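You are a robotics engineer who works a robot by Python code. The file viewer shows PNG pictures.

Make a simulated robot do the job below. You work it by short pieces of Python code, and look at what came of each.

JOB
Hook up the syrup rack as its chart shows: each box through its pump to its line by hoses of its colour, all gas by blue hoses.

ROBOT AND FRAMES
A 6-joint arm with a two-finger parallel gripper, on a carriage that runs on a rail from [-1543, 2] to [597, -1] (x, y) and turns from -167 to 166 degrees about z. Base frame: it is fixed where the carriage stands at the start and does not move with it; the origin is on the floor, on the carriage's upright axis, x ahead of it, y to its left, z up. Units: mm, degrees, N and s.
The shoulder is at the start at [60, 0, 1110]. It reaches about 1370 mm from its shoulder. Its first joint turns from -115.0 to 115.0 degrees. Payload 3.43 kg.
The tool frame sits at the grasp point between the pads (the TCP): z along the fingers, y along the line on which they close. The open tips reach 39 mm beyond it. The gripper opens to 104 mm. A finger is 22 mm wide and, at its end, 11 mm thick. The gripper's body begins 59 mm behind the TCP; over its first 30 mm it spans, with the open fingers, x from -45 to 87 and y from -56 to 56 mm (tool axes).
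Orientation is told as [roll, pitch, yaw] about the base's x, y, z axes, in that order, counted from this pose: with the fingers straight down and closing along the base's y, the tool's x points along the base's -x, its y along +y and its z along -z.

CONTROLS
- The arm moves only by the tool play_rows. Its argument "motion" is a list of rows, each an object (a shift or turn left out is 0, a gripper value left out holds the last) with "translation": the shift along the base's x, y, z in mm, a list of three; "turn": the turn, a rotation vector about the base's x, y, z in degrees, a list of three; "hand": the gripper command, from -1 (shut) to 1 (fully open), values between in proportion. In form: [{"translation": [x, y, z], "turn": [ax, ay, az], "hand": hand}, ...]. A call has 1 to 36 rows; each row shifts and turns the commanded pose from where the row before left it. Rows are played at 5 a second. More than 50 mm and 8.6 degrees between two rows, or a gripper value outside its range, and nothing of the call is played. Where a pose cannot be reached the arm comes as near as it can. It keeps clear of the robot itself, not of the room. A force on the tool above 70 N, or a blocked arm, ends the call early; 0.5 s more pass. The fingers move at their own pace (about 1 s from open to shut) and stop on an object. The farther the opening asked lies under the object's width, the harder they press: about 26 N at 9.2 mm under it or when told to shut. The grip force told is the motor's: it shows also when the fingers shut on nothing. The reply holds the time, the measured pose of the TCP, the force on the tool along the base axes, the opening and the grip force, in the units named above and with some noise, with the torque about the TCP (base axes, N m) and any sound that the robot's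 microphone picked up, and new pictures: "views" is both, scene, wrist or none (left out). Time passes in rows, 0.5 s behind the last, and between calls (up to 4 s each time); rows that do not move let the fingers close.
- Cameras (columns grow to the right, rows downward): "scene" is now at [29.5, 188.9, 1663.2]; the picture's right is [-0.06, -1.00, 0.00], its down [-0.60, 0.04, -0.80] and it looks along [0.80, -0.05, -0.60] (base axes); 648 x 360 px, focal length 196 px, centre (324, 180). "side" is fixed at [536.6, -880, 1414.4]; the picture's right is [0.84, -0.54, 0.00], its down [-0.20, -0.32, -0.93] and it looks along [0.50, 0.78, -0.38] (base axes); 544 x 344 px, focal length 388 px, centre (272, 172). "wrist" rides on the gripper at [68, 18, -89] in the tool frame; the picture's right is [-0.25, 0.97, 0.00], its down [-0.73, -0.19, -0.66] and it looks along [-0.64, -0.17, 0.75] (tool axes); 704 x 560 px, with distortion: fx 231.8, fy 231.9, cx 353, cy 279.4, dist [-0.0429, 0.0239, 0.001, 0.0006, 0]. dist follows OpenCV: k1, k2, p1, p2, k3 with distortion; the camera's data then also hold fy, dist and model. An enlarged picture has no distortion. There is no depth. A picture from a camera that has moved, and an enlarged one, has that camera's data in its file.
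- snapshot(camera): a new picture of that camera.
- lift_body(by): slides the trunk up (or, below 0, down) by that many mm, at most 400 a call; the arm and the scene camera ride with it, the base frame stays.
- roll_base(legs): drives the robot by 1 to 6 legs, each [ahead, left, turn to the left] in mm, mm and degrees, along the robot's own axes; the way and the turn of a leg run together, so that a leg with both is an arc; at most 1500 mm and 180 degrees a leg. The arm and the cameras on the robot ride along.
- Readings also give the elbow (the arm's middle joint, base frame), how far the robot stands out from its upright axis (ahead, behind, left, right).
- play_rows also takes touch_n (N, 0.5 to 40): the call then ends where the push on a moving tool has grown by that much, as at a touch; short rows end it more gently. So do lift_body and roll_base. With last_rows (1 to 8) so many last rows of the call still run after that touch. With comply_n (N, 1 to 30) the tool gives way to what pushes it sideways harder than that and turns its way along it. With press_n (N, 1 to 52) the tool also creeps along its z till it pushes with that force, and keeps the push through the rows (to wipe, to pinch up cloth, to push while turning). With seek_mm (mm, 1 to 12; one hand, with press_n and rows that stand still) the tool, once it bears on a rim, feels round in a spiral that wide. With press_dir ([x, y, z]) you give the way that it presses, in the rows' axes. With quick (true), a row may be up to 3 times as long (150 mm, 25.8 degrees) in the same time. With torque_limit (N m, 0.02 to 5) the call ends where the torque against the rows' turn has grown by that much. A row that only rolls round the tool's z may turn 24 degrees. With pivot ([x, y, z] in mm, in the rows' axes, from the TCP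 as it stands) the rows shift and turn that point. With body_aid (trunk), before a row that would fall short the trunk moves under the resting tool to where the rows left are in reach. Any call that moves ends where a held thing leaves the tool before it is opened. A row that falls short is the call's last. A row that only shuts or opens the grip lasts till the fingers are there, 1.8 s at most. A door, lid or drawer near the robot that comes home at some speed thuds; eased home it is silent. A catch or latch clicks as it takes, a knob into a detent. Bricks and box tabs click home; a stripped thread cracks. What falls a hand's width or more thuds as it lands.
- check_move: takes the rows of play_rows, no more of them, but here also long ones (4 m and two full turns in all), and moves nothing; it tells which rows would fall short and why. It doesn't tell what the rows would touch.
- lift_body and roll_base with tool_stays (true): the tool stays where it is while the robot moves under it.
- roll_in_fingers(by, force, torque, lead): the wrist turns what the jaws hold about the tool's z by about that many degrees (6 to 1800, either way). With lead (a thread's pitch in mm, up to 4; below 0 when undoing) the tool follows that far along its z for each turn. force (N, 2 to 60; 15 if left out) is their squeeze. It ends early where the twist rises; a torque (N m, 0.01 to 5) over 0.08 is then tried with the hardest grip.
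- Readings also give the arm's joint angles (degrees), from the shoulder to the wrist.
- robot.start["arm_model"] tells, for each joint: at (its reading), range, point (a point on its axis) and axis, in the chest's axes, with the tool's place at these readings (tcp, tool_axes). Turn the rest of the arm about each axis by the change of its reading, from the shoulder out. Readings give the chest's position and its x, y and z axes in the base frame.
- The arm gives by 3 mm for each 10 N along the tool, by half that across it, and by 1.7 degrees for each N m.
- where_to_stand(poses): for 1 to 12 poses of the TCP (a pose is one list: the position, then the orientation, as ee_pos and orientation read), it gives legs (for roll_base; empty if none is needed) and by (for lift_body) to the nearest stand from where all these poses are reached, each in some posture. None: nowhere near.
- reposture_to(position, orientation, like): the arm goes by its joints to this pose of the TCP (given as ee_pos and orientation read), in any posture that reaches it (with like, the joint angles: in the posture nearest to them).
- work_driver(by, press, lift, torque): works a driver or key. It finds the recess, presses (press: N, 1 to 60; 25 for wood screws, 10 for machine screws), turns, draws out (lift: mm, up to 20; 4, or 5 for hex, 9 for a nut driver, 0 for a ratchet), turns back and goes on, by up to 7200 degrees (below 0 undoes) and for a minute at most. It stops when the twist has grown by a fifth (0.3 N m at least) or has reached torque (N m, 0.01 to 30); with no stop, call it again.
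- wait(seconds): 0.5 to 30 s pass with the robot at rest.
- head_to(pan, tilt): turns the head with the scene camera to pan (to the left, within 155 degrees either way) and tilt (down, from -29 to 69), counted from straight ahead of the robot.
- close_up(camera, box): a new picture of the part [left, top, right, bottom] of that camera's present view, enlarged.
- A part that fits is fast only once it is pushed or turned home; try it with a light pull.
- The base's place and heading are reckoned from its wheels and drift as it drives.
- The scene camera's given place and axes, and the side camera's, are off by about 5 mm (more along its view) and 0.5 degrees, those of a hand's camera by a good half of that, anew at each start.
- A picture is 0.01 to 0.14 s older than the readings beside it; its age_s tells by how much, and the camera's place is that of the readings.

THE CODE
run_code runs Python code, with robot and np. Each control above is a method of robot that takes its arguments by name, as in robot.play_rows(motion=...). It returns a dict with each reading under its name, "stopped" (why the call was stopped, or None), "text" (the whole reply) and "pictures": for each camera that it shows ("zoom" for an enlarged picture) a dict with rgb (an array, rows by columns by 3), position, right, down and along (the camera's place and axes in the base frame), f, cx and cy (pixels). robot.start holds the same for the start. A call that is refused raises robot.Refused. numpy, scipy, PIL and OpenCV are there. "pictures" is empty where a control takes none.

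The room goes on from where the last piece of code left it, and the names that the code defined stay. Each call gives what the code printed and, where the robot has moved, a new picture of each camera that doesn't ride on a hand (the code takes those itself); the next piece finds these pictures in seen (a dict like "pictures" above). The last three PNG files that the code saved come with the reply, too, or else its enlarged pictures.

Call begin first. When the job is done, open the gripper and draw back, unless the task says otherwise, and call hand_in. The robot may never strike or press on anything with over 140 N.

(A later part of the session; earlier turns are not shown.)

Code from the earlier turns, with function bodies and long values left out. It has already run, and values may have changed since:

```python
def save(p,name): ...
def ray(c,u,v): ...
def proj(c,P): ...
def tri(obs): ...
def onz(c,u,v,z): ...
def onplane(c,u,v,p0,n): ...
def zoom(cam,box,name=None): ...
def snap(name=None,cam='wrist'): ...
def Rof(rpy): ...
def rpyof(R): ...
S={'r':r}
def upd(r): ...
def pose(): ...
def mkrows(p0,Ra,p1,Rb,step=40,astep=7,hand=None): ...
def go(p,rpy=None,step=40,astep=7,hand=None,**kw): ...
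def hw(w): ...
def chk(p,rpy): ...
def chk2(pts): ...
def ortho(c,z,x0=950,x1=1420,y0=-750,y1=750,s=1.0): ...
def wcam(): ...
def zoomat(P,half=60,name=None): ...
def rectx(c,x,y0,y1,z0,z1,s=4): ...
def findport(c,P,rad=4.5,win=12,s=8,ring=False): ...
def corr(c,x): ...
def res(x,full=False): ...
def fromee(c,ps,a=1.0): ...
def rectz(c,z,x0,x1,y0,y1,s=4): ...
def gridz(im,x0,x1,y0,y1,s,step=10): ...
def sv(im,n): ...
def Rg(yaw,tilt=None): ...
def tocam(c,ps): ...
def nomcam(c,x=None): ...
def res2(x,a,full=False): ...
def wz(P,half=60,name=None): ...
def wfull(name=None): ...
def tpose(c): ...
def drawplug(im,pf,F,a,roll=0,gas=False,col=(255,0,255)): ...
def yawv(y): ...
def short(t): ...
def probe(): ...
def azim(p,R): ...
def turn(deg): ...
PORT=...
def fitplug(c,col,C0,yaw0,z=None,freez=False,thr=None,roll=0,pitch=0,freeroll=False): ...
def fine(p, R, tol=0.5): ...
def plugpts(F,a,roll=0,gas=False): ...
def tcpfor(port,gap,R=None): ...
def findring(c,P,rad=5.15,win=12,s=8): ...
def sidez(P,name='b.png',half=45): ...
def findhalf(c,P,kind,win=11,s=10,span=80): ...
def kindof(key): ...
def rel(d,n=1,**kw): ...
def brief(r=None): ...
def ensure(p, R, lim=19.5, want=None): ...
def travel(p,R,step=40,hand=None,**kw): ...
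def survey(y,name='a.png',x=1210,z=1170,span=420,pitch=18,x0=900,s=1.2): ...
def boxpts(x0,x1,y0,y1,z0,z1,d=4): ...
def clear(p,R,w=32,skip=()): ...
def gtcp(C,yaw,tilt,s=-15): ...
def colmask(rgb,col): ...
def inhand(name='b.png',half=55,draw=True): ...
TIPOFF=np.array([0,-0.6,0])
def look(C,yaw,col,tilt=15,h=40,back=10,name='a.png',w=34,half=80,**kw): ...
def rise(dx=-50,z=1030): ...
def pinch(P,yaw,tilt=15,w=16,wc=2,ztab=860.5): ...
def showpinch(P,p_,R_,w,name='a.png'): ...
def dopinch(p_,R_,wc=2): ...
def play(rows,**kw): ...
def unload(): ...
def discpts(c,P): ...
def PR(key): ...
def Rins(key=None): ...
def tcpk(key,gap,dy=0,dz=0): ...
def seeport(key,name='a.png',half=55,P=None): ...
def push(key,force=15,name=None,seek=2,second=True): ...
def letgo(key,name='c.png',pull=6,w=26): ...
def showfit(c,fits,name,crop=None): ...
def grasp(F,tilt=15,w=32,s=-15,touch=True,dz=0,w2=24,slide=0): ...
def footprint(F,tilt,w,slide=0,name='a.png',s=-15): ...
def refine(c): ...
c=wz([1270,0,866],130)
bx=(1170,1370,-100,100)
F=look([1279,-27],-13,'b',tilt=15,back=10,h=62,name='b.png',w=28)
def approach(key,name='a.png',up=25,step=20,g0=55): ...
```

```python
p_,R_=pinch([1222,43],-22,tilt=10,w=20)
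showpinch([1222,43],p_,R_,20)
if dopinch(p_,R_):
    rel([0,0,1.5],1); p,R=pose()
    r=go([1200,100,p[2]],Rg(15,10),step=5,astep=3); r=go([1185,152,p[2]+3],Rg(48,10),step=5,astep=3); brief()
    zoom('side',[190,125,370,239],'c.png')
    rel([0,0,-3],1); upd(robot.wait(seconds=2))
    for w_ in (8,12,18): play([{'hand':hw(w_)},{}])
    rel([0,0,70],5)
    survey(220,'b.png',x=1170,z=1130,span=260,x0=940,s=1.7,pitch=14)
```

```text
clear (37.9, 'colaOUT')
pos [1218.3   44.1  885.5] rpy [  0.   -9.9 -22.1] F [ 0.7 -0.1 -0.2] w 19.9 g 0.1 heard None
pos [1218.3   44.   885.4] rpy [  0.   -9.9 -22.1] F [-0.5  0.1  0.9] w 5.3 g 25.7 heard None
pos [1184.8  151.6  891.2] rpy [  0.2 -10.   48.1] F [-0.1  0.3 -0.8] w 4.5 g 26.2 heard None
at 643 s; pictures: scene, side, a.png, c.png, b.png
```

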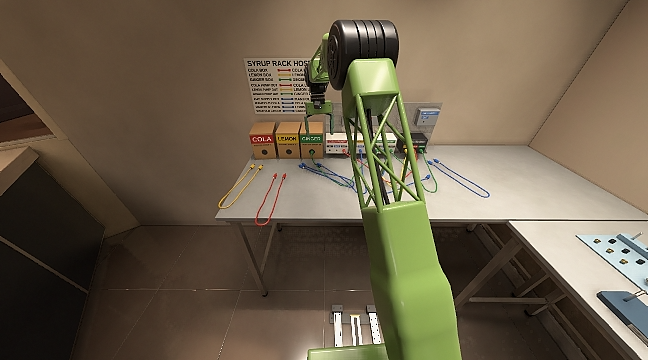

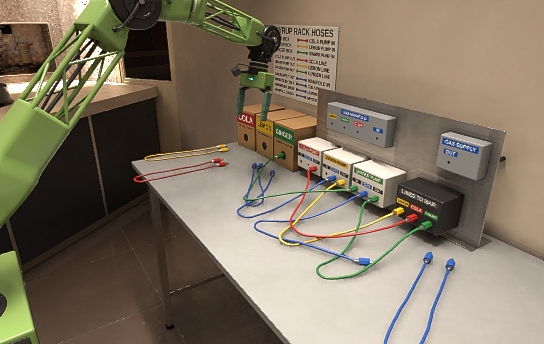

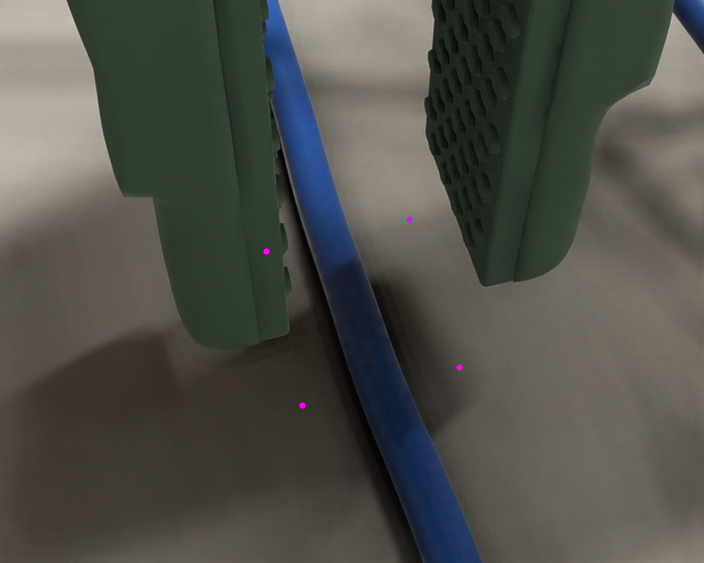

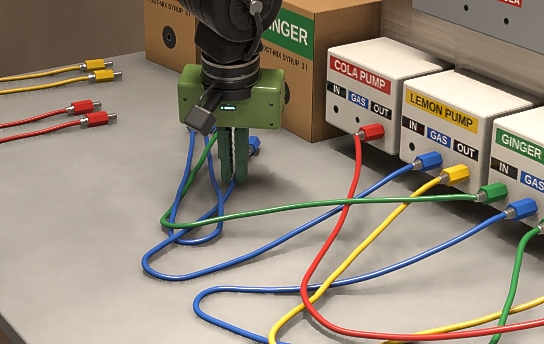

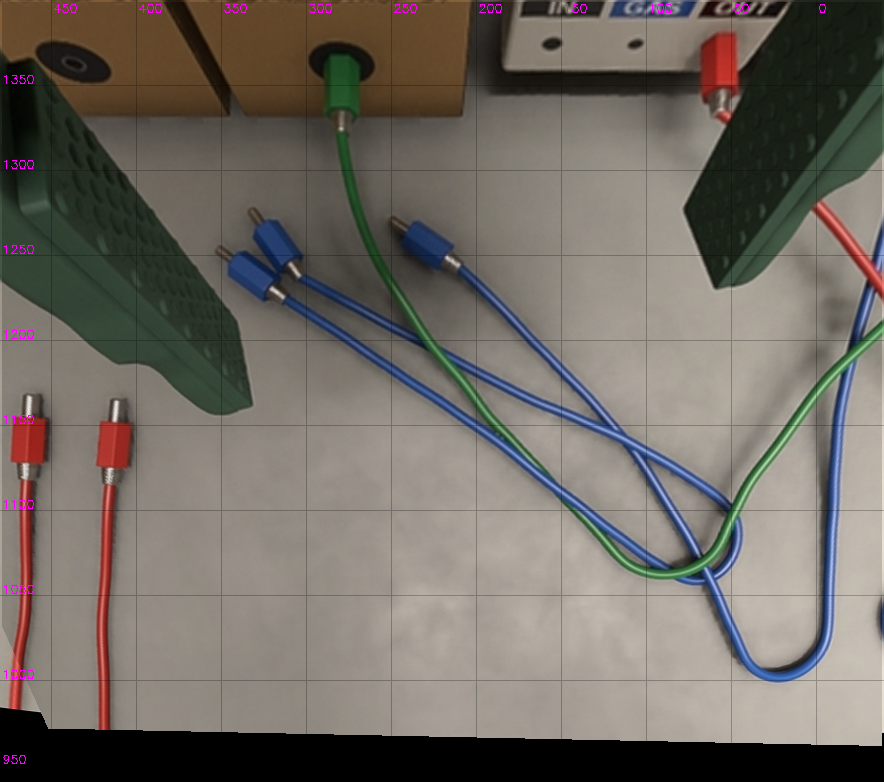

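```python
travel([1180,260,1020],Rg(30,10),hand=hw(14)); turn(9)
p_,R_=pinch([1201,276],54,tilt=10,w=15)
showpinch([1201,276],p_,R_,15)
```

```text
turned [267.5, 1.1, 13.2] -2.5 None
clear (47.1, 'ginbox')
at 650 s; pictures: scene, side, a.png
```

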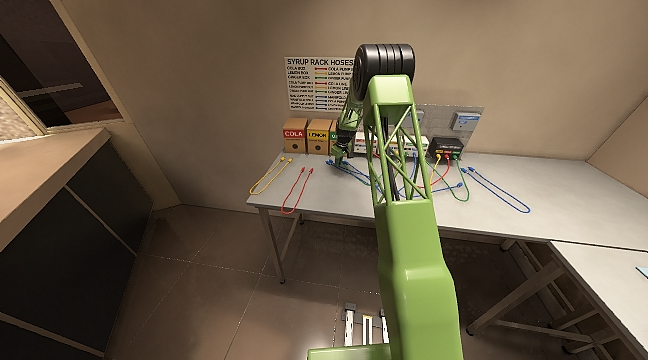

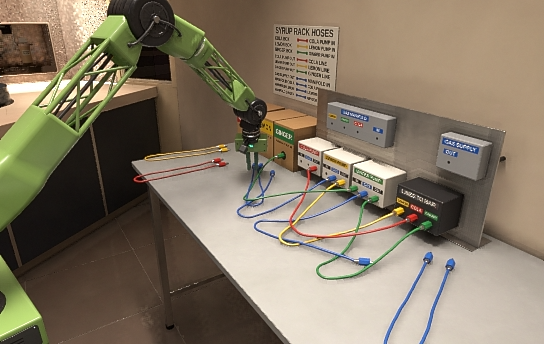

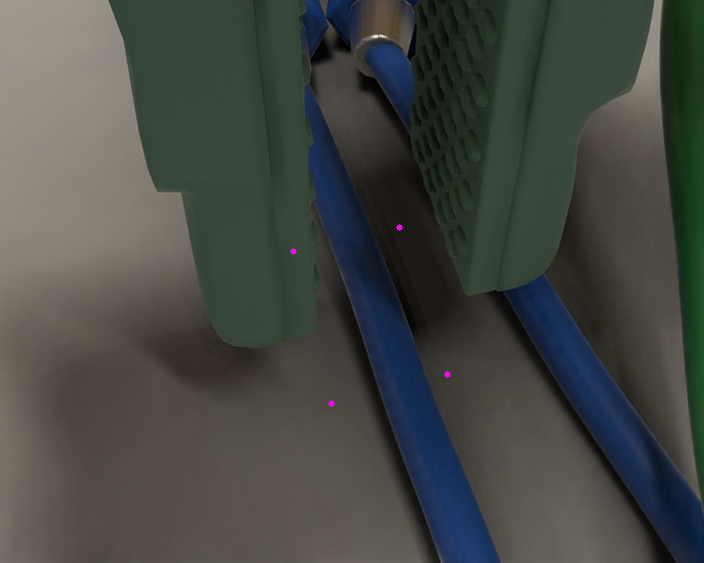

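```python
play([{'hand':hw(12)}]); sh=1.0*yawv(144)
if dopinch(p_+sh,R_):
    rel([0,0,2],1); p,R=pose()
    r=go(p+[-38,18,0],Rg(62,10),step=5,astep=3); brief()
    rel([0,0,-2],1); upd(robot.wait(seconds=2))
    for w_ in (8,12,18): play([{'hand':hw(w_)},{}])
    rel([0,0,70],5)
    travel([1190,310,1020],Rof([0,5,14]),hand=1); upd(robot.wait(seconds=0.5))
    c=wz([1210,320,866],135); bx=(1110,1330,190,450); sv(gridz(rectz(c,868,*bx,2.6),*bx,2.6,20),'a.png')
```

```text
pos [1197.3  274.5  883.4] rpy [ 0.2 -9.7 54. ] F [-0.5  0.7  0.4] w 11.8 g 0.0 heard None
pos [1197.3  274.5  883.4] rpy [ 0.3 -9.6 53.9] F [0.5 1.5 0.6] w 5.0 g 26.1 heard None
pos [1158.2  291.6  885.3] rpy [  0.  -10.2  62. ] F [0.8 0.3 0.4] w 5.0 g 26.2 heard None
at 666 s; pictures: scene, side, a.png
```

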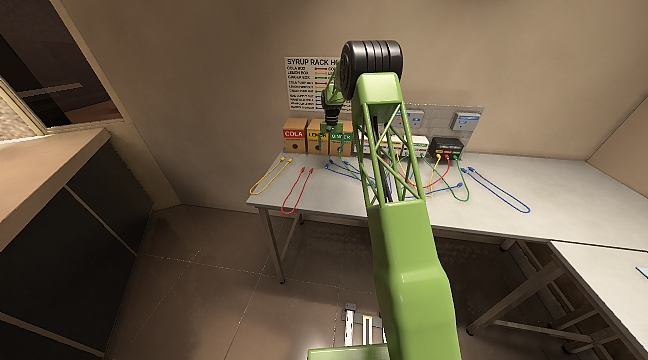

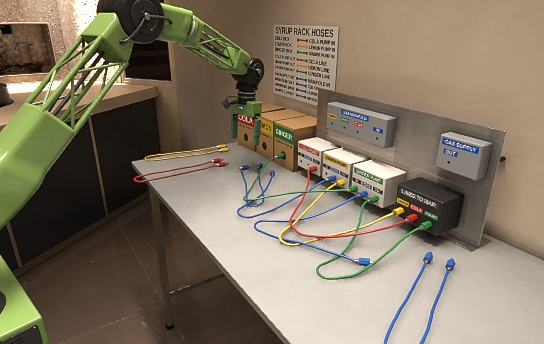

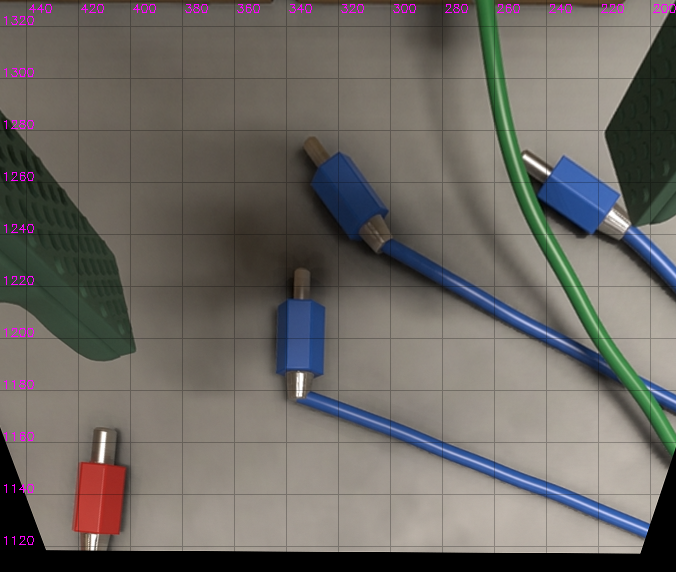

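```python
F=look([1200,334.5],-1,'b',tilt=15,back=10,name='b.png',w=32)
if F['ok'] and grasp(F,tilt=15,w=30):
    rel([0,0,50],4); r=travel([1200,280,1020],Rins(),step=12); r=travel([1235,140,1010],Rins(),step=12); brief()
    key='colaGAS'
    if approach(key,up=25,step=12) and push(key) and letgo(key):
        rise(-30,1060); survey(330,'b.png',x=1170,z=1150,span=340,x0=900,s=1.4,pitch=14)
```

```text
plug [1199.28  333.96  868.5 ] yaw -2.3 pitch 0.0 roll -0.0 err 0.12 True
clear (87.7, 'ginbox')
touch z 886.7 exp 886.3 [0.3, -0.7, 0.2]
pos [1191.   334.   886.6] rpy [  0.2 -15.1  -2.2] F [-0.5 -0.5 -0.1] w 18.3 g 26.0 heard None
front in tool [-15.82   0.    23.01] [-0.97  0.    0.26]
pos [1235.4  140.7 1010.4] rpy [ -0.3 -14.9   0.2] F [ 0.3 -0.2 -0.2] w 18.3 g 26.0 heard None
pos [1284.8  126.5  937.4] rpy [ -0.3 -15.1   0.2] F [0.4 0.  0.2] w 18.3 g 26.5 heard None
held plug: apparent -1.25 -> height -0.18 axial -1.48 [-1.3 -1.3 -1.3 -1.3 -1.3]
port [1338.   123.5  919.5] q 94.1 port-tip [19.34 -2.88  0.33]
port [1338.   123.2  918.8] q 73.5 port-tip [11.4  -0.8  -0.17]
to touch 4.7 (face expected at 4) [0.8, 1.1, 0.3] None
pos [1317.4  125.4  938.4] rpy [ -0.2 -12.6  -0.1] F [-1.4  0.7  0. ] w 18.3 g 25.5 heard snap
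stopped in row 10: it sank and bears again, or is held from two sides; | total in [10.2  1.7  0.4]
pulled [-0.1  0.   0. ] held None
['ginGAS', 'ginLINE', 'lemOUT', 'ginOUT', 'lemLINE', 'colaLINE', 'colaOUT', 'ginbox', 'ginIN', 'lemGAS', 'colaGAS']
at 703 s; pictures: scene, side, a.png, c.png, b.png
```

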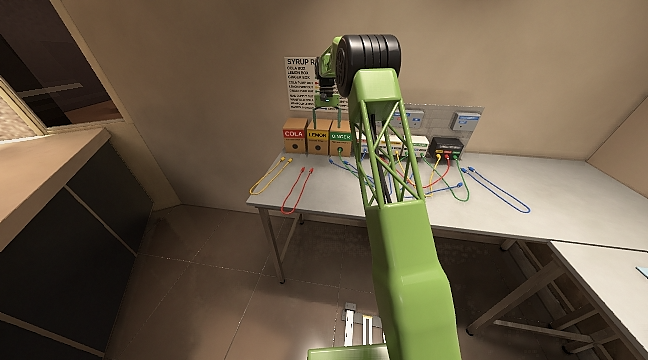

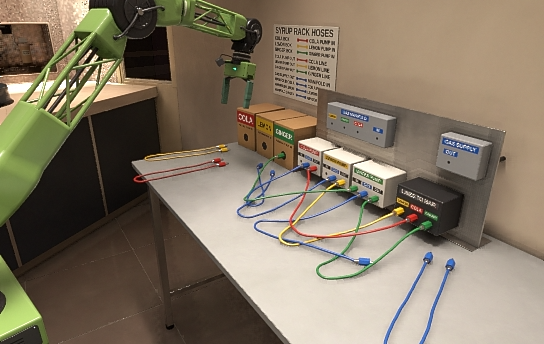

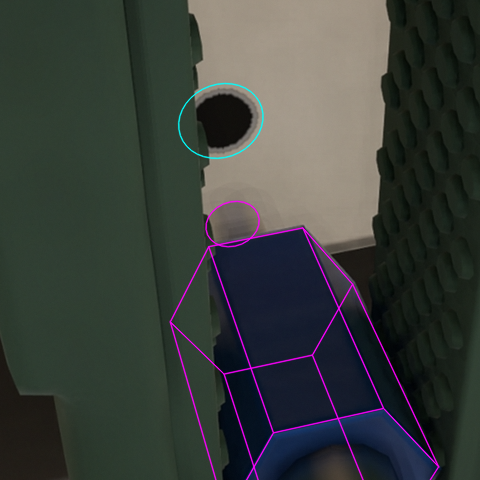

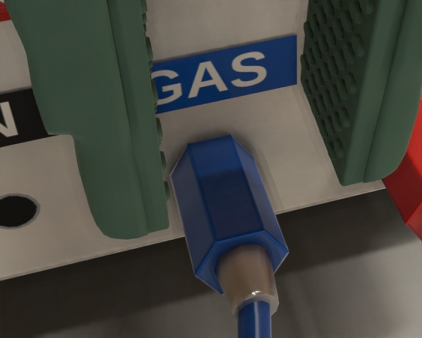

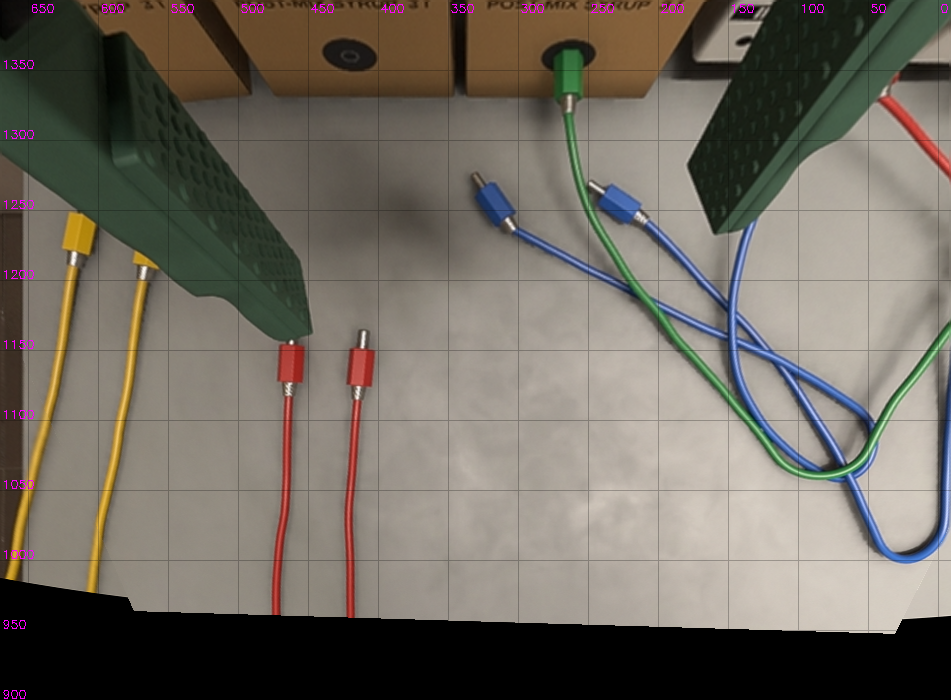

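```python
travel([1170,400,1080],Rg(0,15),hand=hw(34)); turn(6)
F=look([1232,562],-10,'y',tilt=26,back=10,name='b.png',w=32)
if F['ok'] and grasp(F,tilt=26,w=30,s=-16):
    rel([0,0,50],4); r=travel([1230,500,990],Rins(),step=12); brief()
    key='lembox'
    if approach(key,up=25,step=12,g0=60) and push(key,force=14) and letgo(key):
        rise(-70,1060)
```

```text
turned [268.1, 0.6, 19.1] -6.6 None
plug [1220.91  561.52  868.5 ] yaw -12.3 pitch 0.0 roll -0.0 err 0.16 True
clear (89.3, 'colab')
touch z 888.4 exp 886.3 [-0.2, -0.7, 0.3]
pos [1208.5  566.5  888.3] rpy [ -0.1 -25.8 -12.5] F [0.3 0.4 0.4] w 18.3 g 25.5 heard None
front in tool [-14.97   0.    29.23] [-0.9   0.    0.44]
pos [1229.8  500.   990.7] rpy [  0.4 -25.8  -0.1] F [-0.6 -0.5 -0.3] w 18.3 g 26.0 heard None
pos [1274.5  413.2  928.7] rpy [ -0.3 -26.    0.2] F [-0.5 -0.2 -0.6] w 18.3 g 25.9 heard None
held plug: apparent -0.25 -> height -0.07 axial -0.37 [-0.3 -0.3 -0.3 -0.3 -0.4]
port [1333.5  410.5  909.6] q 74.6 port-tip [19.16 -1.49 -1.09]
port [1333.5  410.4  909.3] q 61.6 port-tip [10.73 -0.7   0.41]
to touch 5.2 (face expected at 4) [0.4, -0.3, 0.4] None
pos [1306.5  410.6  931.5] rpy [ -0.6 -24.4  -0.3] F [-1.   1.4  0.2] w 18.3 g 25.7 heard snap
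stopped in row 10: it sank and bears again, or is held from two sides; | total in [13.4  0.   4.2]
pulled [-0.1  0.1 -0.1] held None
['ginGAS', 'ginLINE', 'lemOUT', 'ginOUT', 'lemLINE', 'colaLINE', 'colaOUT', 'ginbox', 'ginIN', 'lemGAS', 'colaGAS', 'lembox']
at 740 s; pictures: scene, side, b.png, a.png, c.png
```

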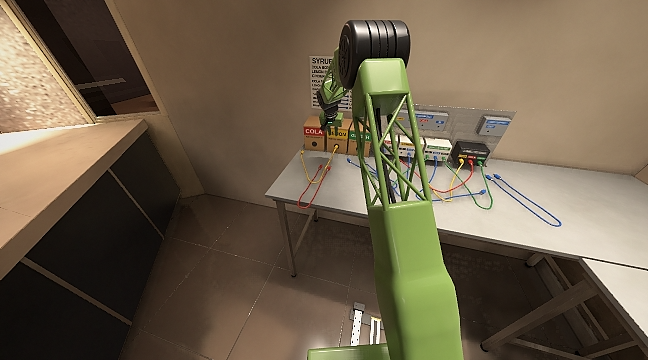

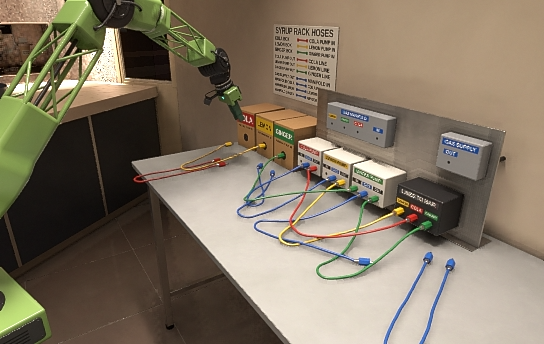

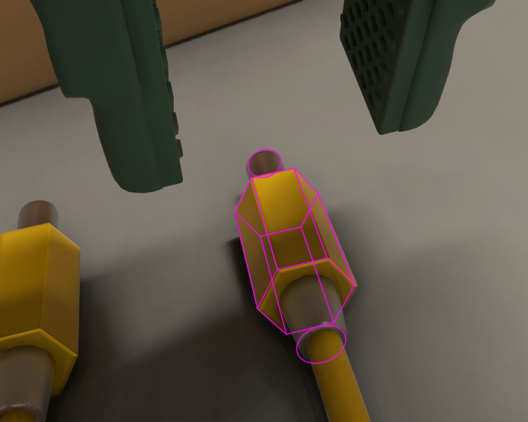

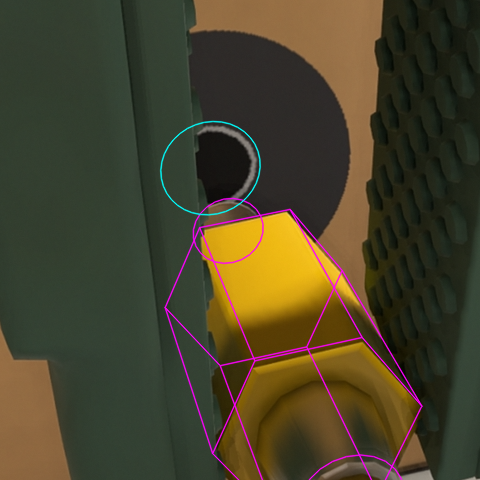

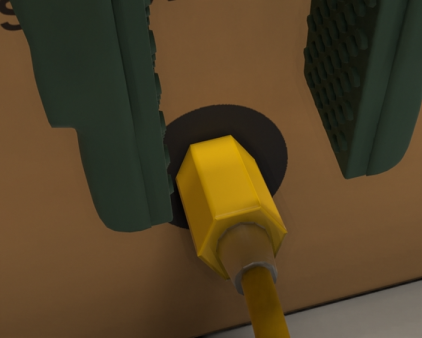

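```python
survey(470,'a.png',x=1140,z=1120,span=240,x0=900,s=1.6,pitch=10);
```

```text
at 742 s; pictures: scene, side, a.png
```

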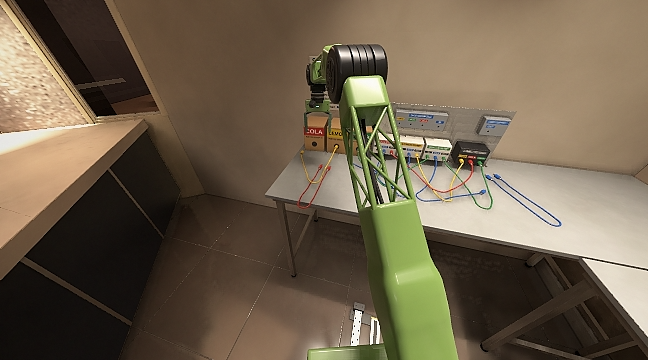

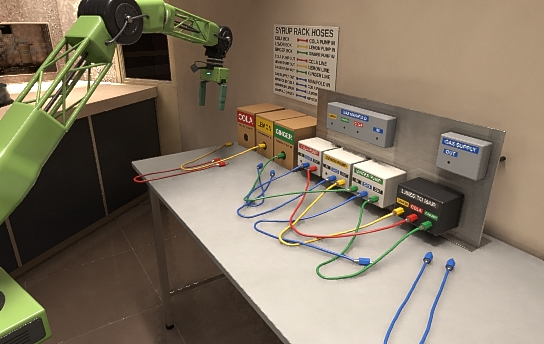

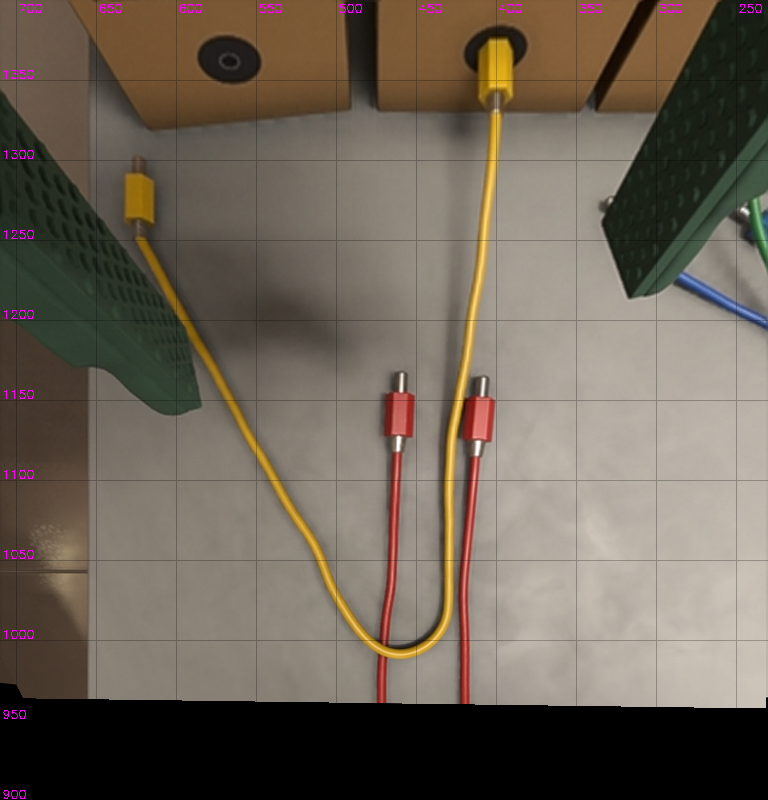

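```python
F=look([1275,622],2,'y',tilt=18,back=15,name='b.png',w=32)
if F['ok'] and grasp(F,tilt=18,w=30,s=-15):
    rel([-15,0,50],4); r=travel([1180,560,1120],Rins(),step=15); r=travel([1090,470,1290],Rins(),step=15); upd(robot.wait(seconds=1)); zoom('side',[120,30,360,200],'a.png')
    r=travel([1070,200,1270],Rins(),step=15); upd(robot.wait(seconds=1)); brief(); zoom('side',[140,50,380,220],'c.png')
```

```text
plug [1271.23  622.39  868.5 ] yaw -0.6 pitch 0.0 roll -0.0 err 0.12 True
clear (37.0, 'colab')
touch z 887.7 exp 886.4 [-0.5, 0.4, 0.1]
pos [1261.4  622.4  887.7] rpy [  0.  -17.7  -0.8] F [ 0.1 -0.4  0.9] w 18.5 g 25.9 heard None
front in tool [-15.91   0.    25.23] [-0.95  0.    0.3 ]
pos [1068.8  202.4 1268.8] rpy [  0.1 -17.5  -0.1] F [ 1.   0.  -0.3] w 18.5 g 25.5 heard None
at 767 s; pictures: scene, side, b.png, a.png, c.png
```

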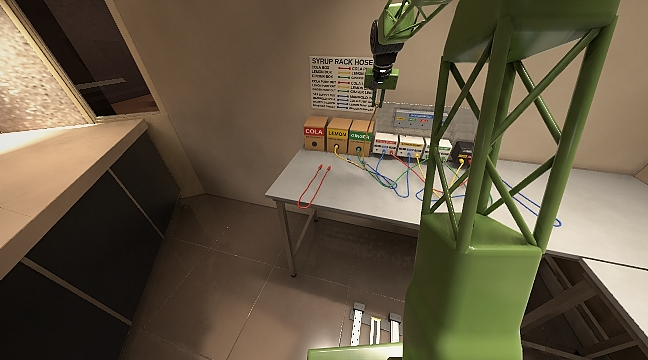

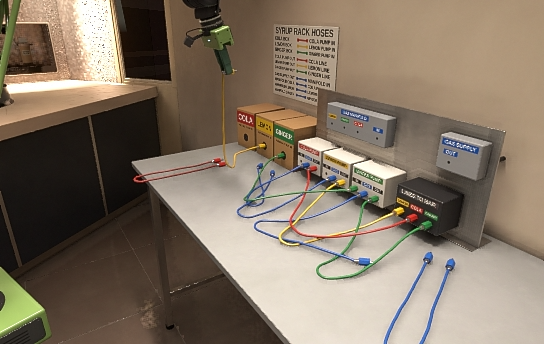

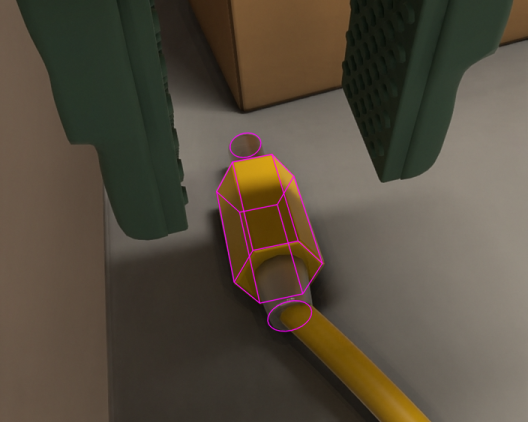

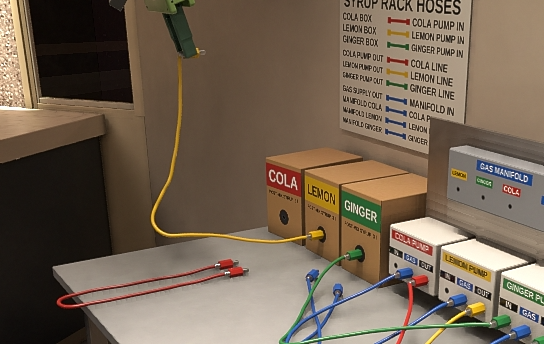

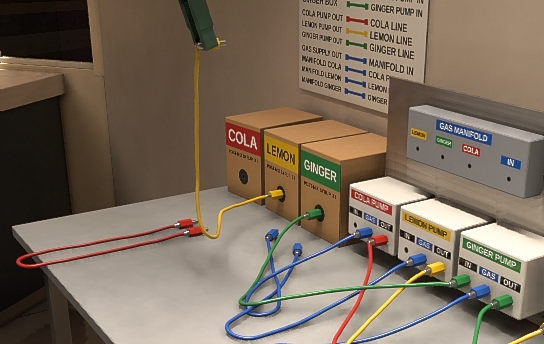

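```python
r=travel([1040,70,1130],Rins(),step=15); r=travel([1120,30,1030],Rins(),step=15)
key='lemIN'
if approach(key,up=45,step=12,g0=70) and push(key) and letgo(key):
    rise(-30,1060); survey(220,'b.png',x=1170,z=1140,span=300,x0=930,s=1.55,pitch=14)
```

```text
pos [1282.5   27.   936.5] rpy [ -0.3 -17.8   0.1] F [ 0.1  0.1 -0.4] w 18.5 g 26.2 heard None
held plug: apparent 0.25 -> height 0.04 axial 0.31 [0.2 0.2 0.2 0.2 0.2]
port [1338.    24.6  918.5] q 102.2 port-tip [18.47 -2.44 -0.85]
port [1338.    25.3  917.8] q 85.1 port-tip [10.71 -0.73  0.43]
to touch 5.6 (face expected at 4) [-0.5, -1.2, 0.1] None
pos [1315.    25.5  938.4] rpy [ -0.1 -15.8   0.5] F [-1.8 -0.9 -0.9] w 18.5 g 25.6 heard snap
stopped in row 10: it sank and bears again, or is held from two sides; | total in [13.8  0.6  2.6]
pulled [ 0.  -0.1  0. ] held None
['ginGAS', 'ginLINE', 'lemOUT', 'ginOUT', 'lemLINE', 'colaLINE', 'colaOUT', 'ginbox', 'ginIN', 'lemGAS', 'colaGAS', 'lembox', 'lemIN']
at 796 s; pictures: scene, side, a.png, c.png, b.png
```

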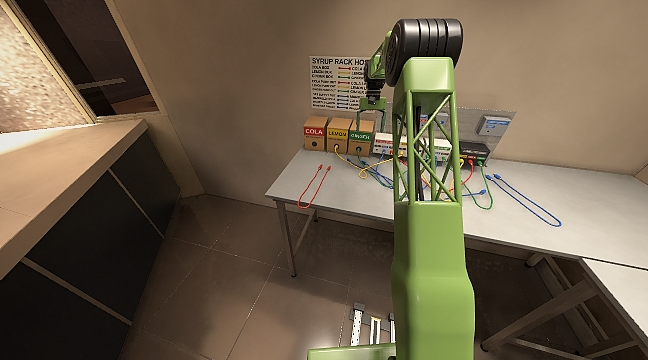

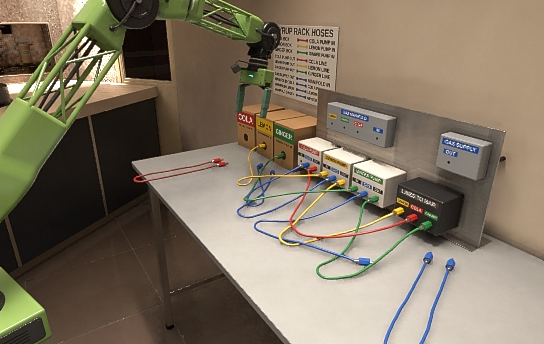

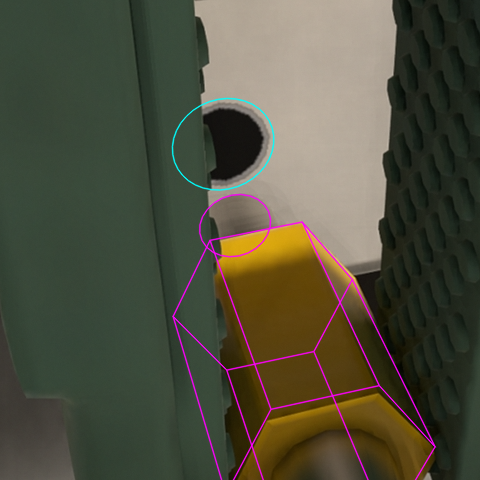

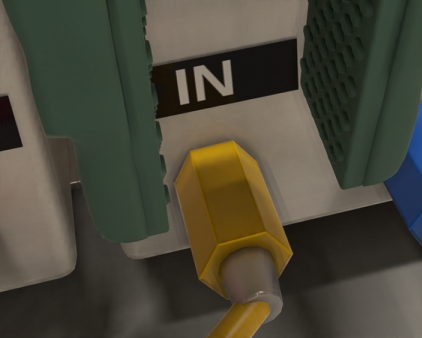

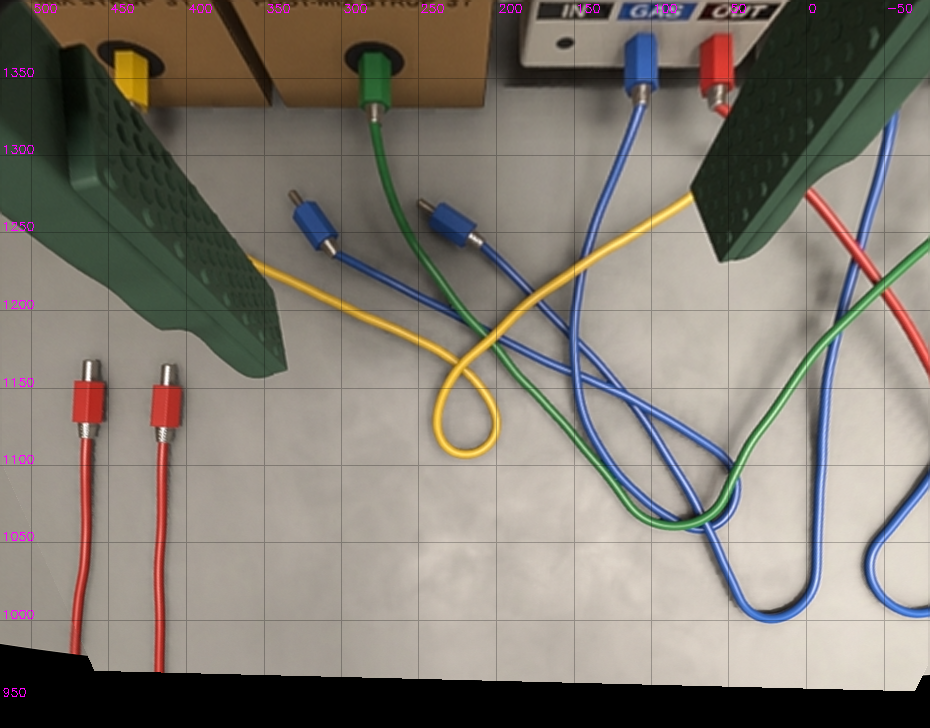

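```python
travel([1200,60,1150],Rg(0,15),hand=1); turn(-14)
MV=[]
for p,R in (([1270,10,1150],Rg(0,15)),([1280,-70,1115],Rg(15,35)),([1290,70,1190],Rg(-25,10))):
    travel(p,R); upd(robot.wait(seconds=0.5)); MV.append(wz([1388,-20,1085],150))
sv(np.vstack([rectx(c,1388,-180,110,1045,1140,3) for c in MV]),'a.png')
```

```text
turned [267.3, -2.9, 5.0] 1.2 None
at 805 s; pictures: scene, side, a.png
```

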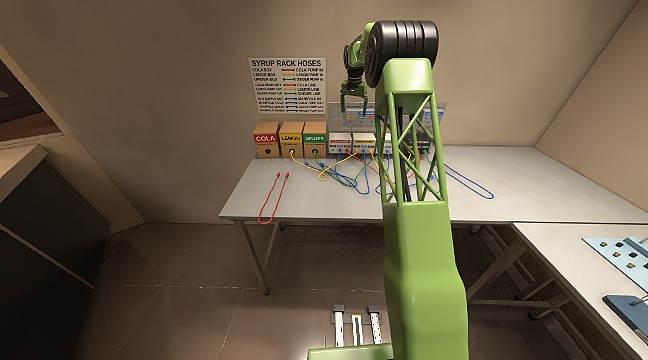

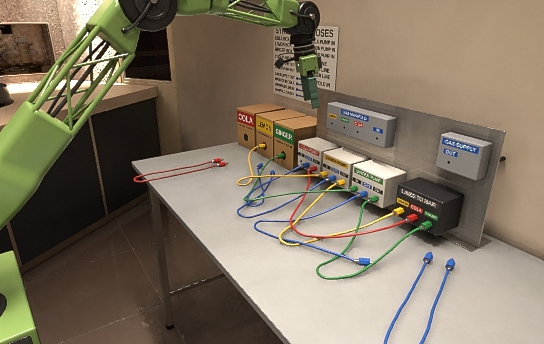

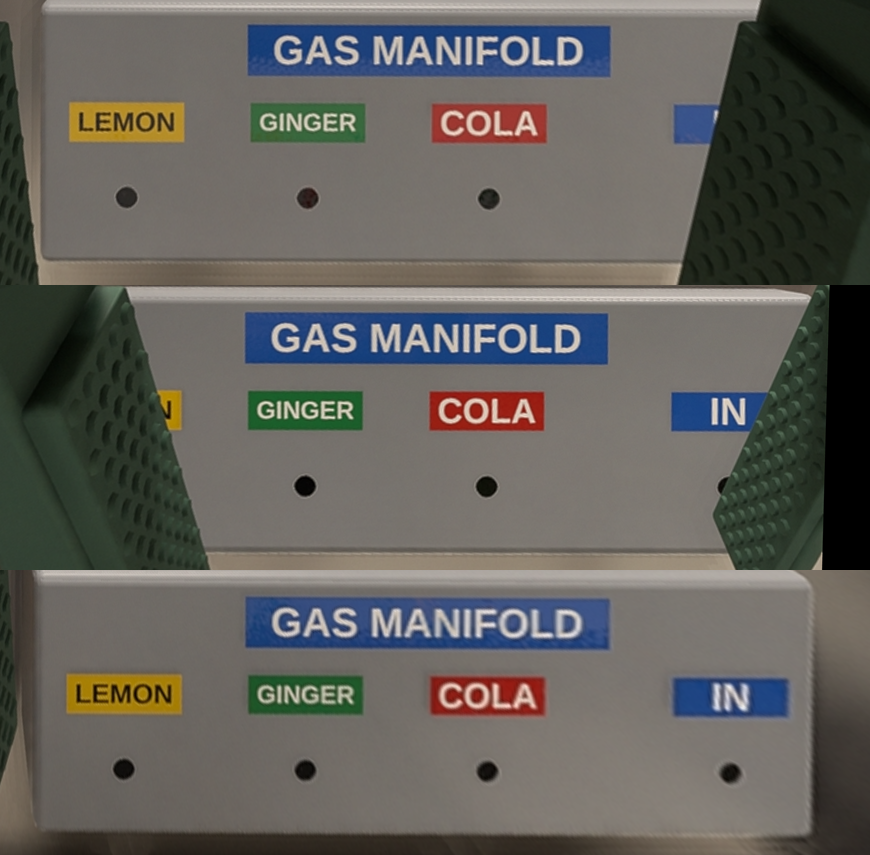

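```python
PORT.update({'manLEM':[1387.5,68.3,1073.7],'manGIN':[1387.5,8,1073.5],'manCOLA':[1387.5,-52.3,1073.3],'manIN':[1387.5,-133.2,1073.2]})
travel([1220,200,1100],Rg(30,15),hand=hw(30))
F=look([1256,229],55,'b',tilt=15,back=10,h=60,name='b.png',w=28)
footprint(F,15,26,0,'c.png'); print(clear(*gtcp(F['C'],F['yaw'],15),26)); sidez([1256,229,880],'a.png',half=35);
```

```text
plug [1255.18  227.5   868.5 ] yaw 55.3 pitch 0.0 roll -0.0 err 0.13 True
(19.6, 'boxes')
at 810 s; pictures: scene, side, b.png, c.png, a.png
```

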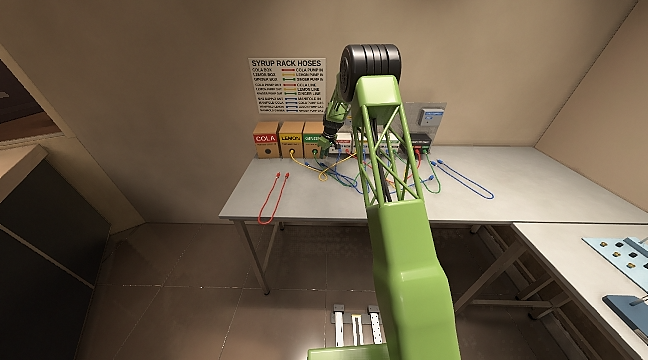

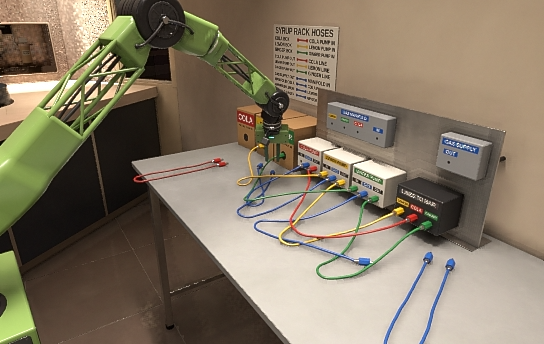

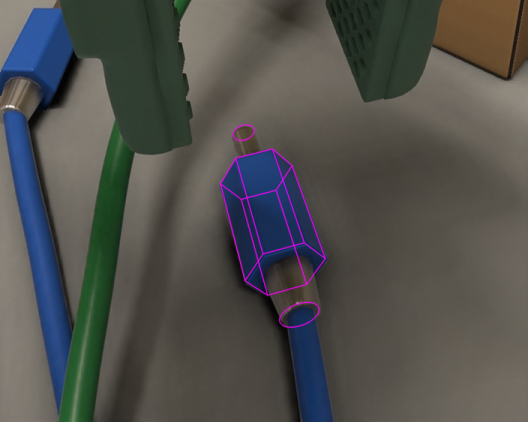

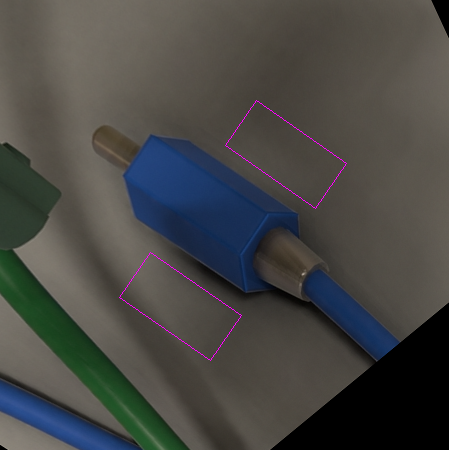

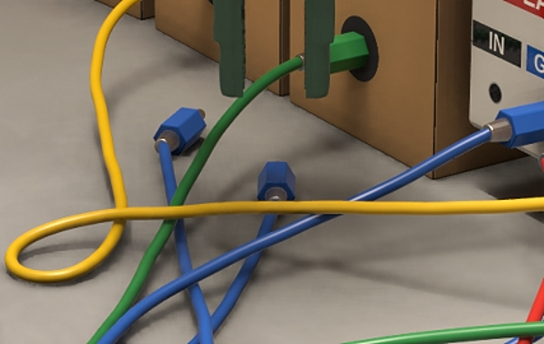

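```python
if grasp(F,tilt=15,w=27,w2=23):
    rel([5,0,40],4)
    r=go([1265,190,1000],Rg(20,15),step=8,touch_n=6); brief()
    if not r['stopped']: r=go([1290,120,1100],Rins(),step=8,touch_n=6); brief()
    if not r['stopped']: r=go(tcpk('manLEM',50,0,5),Rins(),step=8,touch_n=6); brief()
    upd(robot.wait(seconds=1)); brief(); zoom('side',[200,90,400,230],'a.png'); inhand('b.png')
```

```text
clear (19.6, 'boxes')
touch z 886.9 exp 886.3 [-0.2, -0.2, 0.1]
pos [1251.1  221.9  886.8] rpy [  0.  -14.8  55.1] F [-0.5 -0.3 -0.5] w 18.4 g 26.1 heard None
front in tool [-14.59   0.    22.78] [-0.97  0.    0.26]
pos [1263.2  190.9 1001.1] rpy [  0.  -15.3  20.6] F [ 0.  -1.4 -1.3] w 18.4 g 26.4 heard None
pos [1291.1  120.4 1100.8] rpy [  0.1 -14.4  -0.3] F [ 0.4  0.2 -0.1] w 18.4 g 26.4 heard None
pos [1303.7   69.4 1096.6] rpy [  0.  -14.9  -0.3] F [-1.   0.8 -1.5] w 18.4 g 25.9 heard None
pos [1303.7   69.2 1096.6] rpy [  0.  -14.9  -0.3] F [-1.1  0.7 -1.6] w 18.4 g 26.4 heard None
at 831 s; pictures: scene, side, a.png, b.png
```

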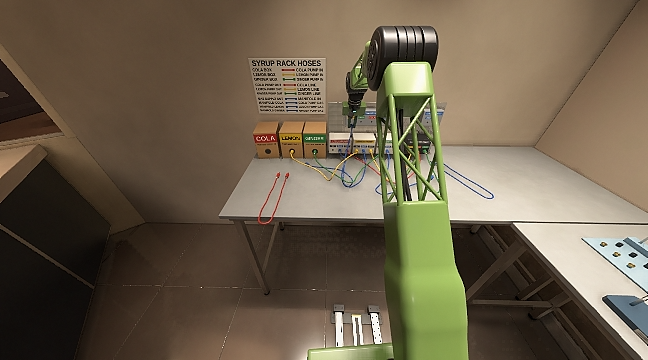

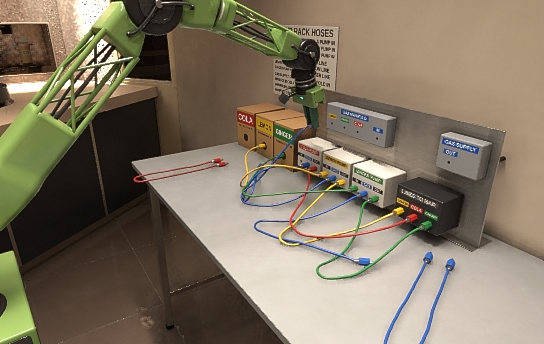

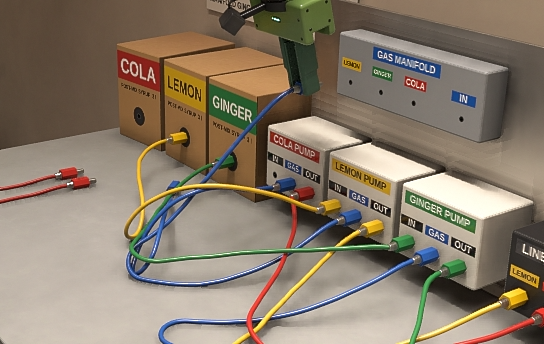

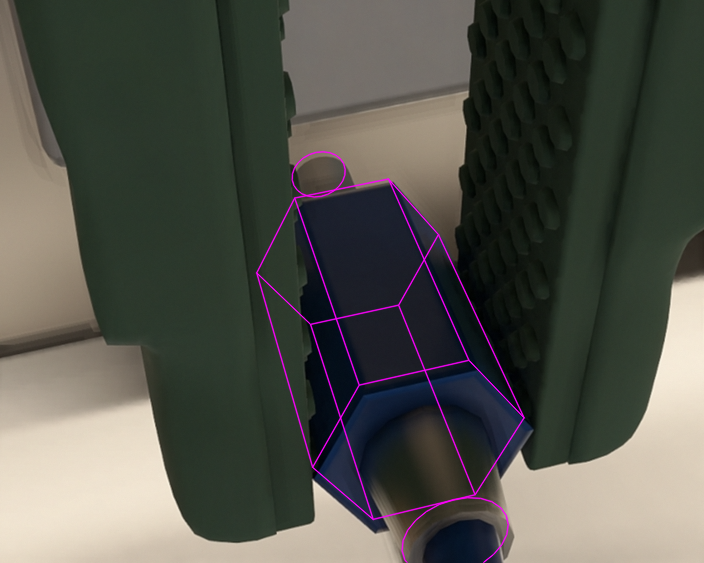

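```python
key='manLEM'
if approach(key,up=0,step=8,g0=40) and push(key) and letgo(key):
    p,R=pose(); go([1290,150,1190],Rg(0,10)); travel([1210,290,1120],Rof([0,8,14]),hand=1); upd(robot.wait(seconds=0.5))
    c=wz([1200,220,866],190); bx=(1020,1350,20,420); sv(gridz(rectz(c,868,*bx,2.1),*bx,2.1,20),'b.png')
```

```text
pos [1335.9   70.2 1091.4] rpy [  0.  -14.5   0.2] F [-0.3  0.  -0.6] w 18.4 g 25.8 heard None
held plug: apparent -1.30 -> height -0.18 axial -1.51 [-1.4 -1.3 -1.3 -1.3 -1.3]
port [1387.5   68.5 1074.9] q 68.8 port-tip [19.63 -1.19  1.77]
port [1387.5   68.8 1073.7] q 51.1 port-tip [10.81 -0.67 -0.17]
to touch 5.0 (face expected at 4) [0.6, -2.9, 0.1] None
pos [1368.5   66.3 1091.6] rpy [  5.  -13.2  -0.7] F [-6.6  0.4  1.3] w 18.4 g 26.1 heard snap
stopped in row 10: it sank and bears again, or is held from two sides; | total in [12.3 -2.5 -1.4]
pulled [-0.1  0.  -0.1] held None
['ginGAS', 'ginLINE', 'lemOUT', 'ginOUT', 'lemLINE', 'colaLINE', 'colaOUT', 'ginbox', 'ginIN', 'lemGAS', 'colaGAS', 'lembox', 'lemIN', 'manLEM']
at 866 s; pictures: scene, side, a.png, c.png, b.png
```

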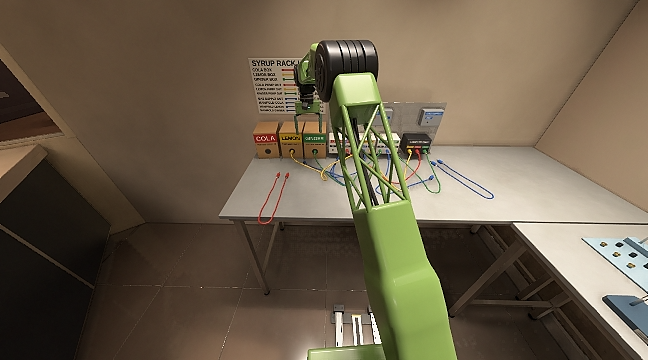

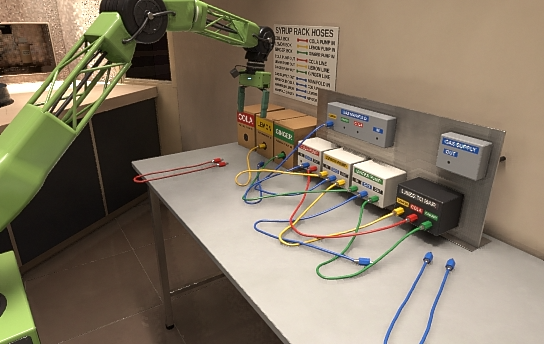

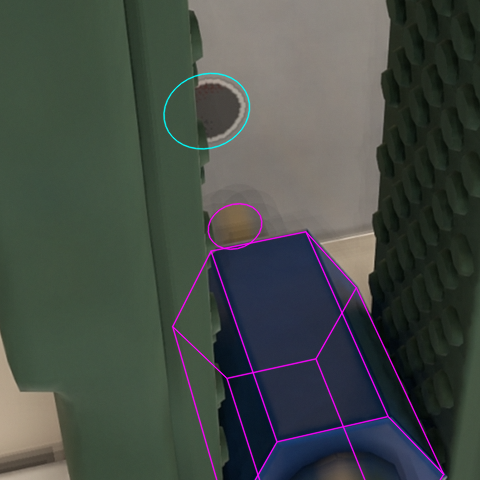

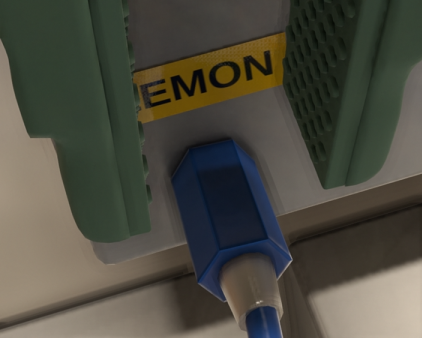

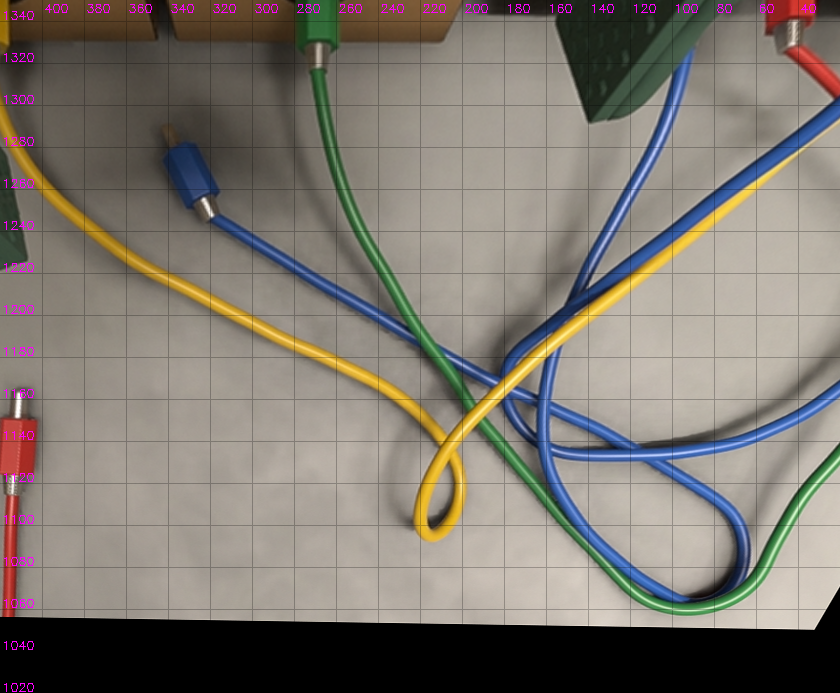

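```python
travel([1230,300,1060],Rg(20,15),hand=hw(32)); turn(4)
F=look([1267,329],23,'b',tilt=15,back=10,h=55,name='b.png',w=30)
if F['ok'] and grasp(F,tilt=15,w=29):
    rel([-5,0,40],4)
    r=go([1235,300,1010],Rg(20,15),step=8,touch_n=5); brief()
    if not r['stopped']: r=go([1215,210,1110],Rins(),step=8,touch_n=5); brief()
    upd(robot.wait(seconds=1)); brief(); zoom('side',[200,90,400,230],'a.png')
    if not r['stopped']: r=go([1240,90,1130],Rins(),step=8,touch_n=4); brief()
    upd(robot.wait(seconds=1)); brief(); zoom('side',[200,90,400,230],'c.png')
```

```text
turned [271.6, 0.4, 8.9] -8.8 None
plug [1265.24  328.96  868.5 ] yaw 26.3 pitch -0.0 roll -0.0 err 0.05 True
clear (23.7, 'boxes')
touch z 886.3 exp 886.3 [-1.3, 0.5, 0.3]
pos [1258.9  327.2  886.2] rpy [  0.1 -14.9  26.6] F [-0.2  0.  -0.1] w 18.5 g 25.9 heard None
front in tool [-14.25   0.    22.11] [-0.97  0.    0.26]
pos [1234.9  299.  1010.2] rpy [ -0.2 -14.9  20.2] F [ 0.5 -0.5 -0.9] w 18.5 g 26.3 heard None
pos [1215.3  211.7 1111.4] rpy [ -0.2 -14.9   0. ] F [ 0.4 -0.3  0. ] w 18.5 g 25.7 heard None
pos [1215.3  211.6 1111.5] rpy [ -0.2 -14.9   0. ] F [-0.3  0.  -0.2] w 18.5 g 26.2 heard None
pos [1238.5   89.8 1131.1] rpy [ -0.2 -14.9   0. ] F [-0.7  0.6 -0.5] w 18.5 g 26.6 heard None
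pos [1238.8   89.9 1130.9] rpy [ -0.2 -14.9   0. ] F [-0.6  0.6 -1.3] w 18.5 g 26.0 heard None
at 896 s; pictures: scene, side, b.png, a.png, c.png
```

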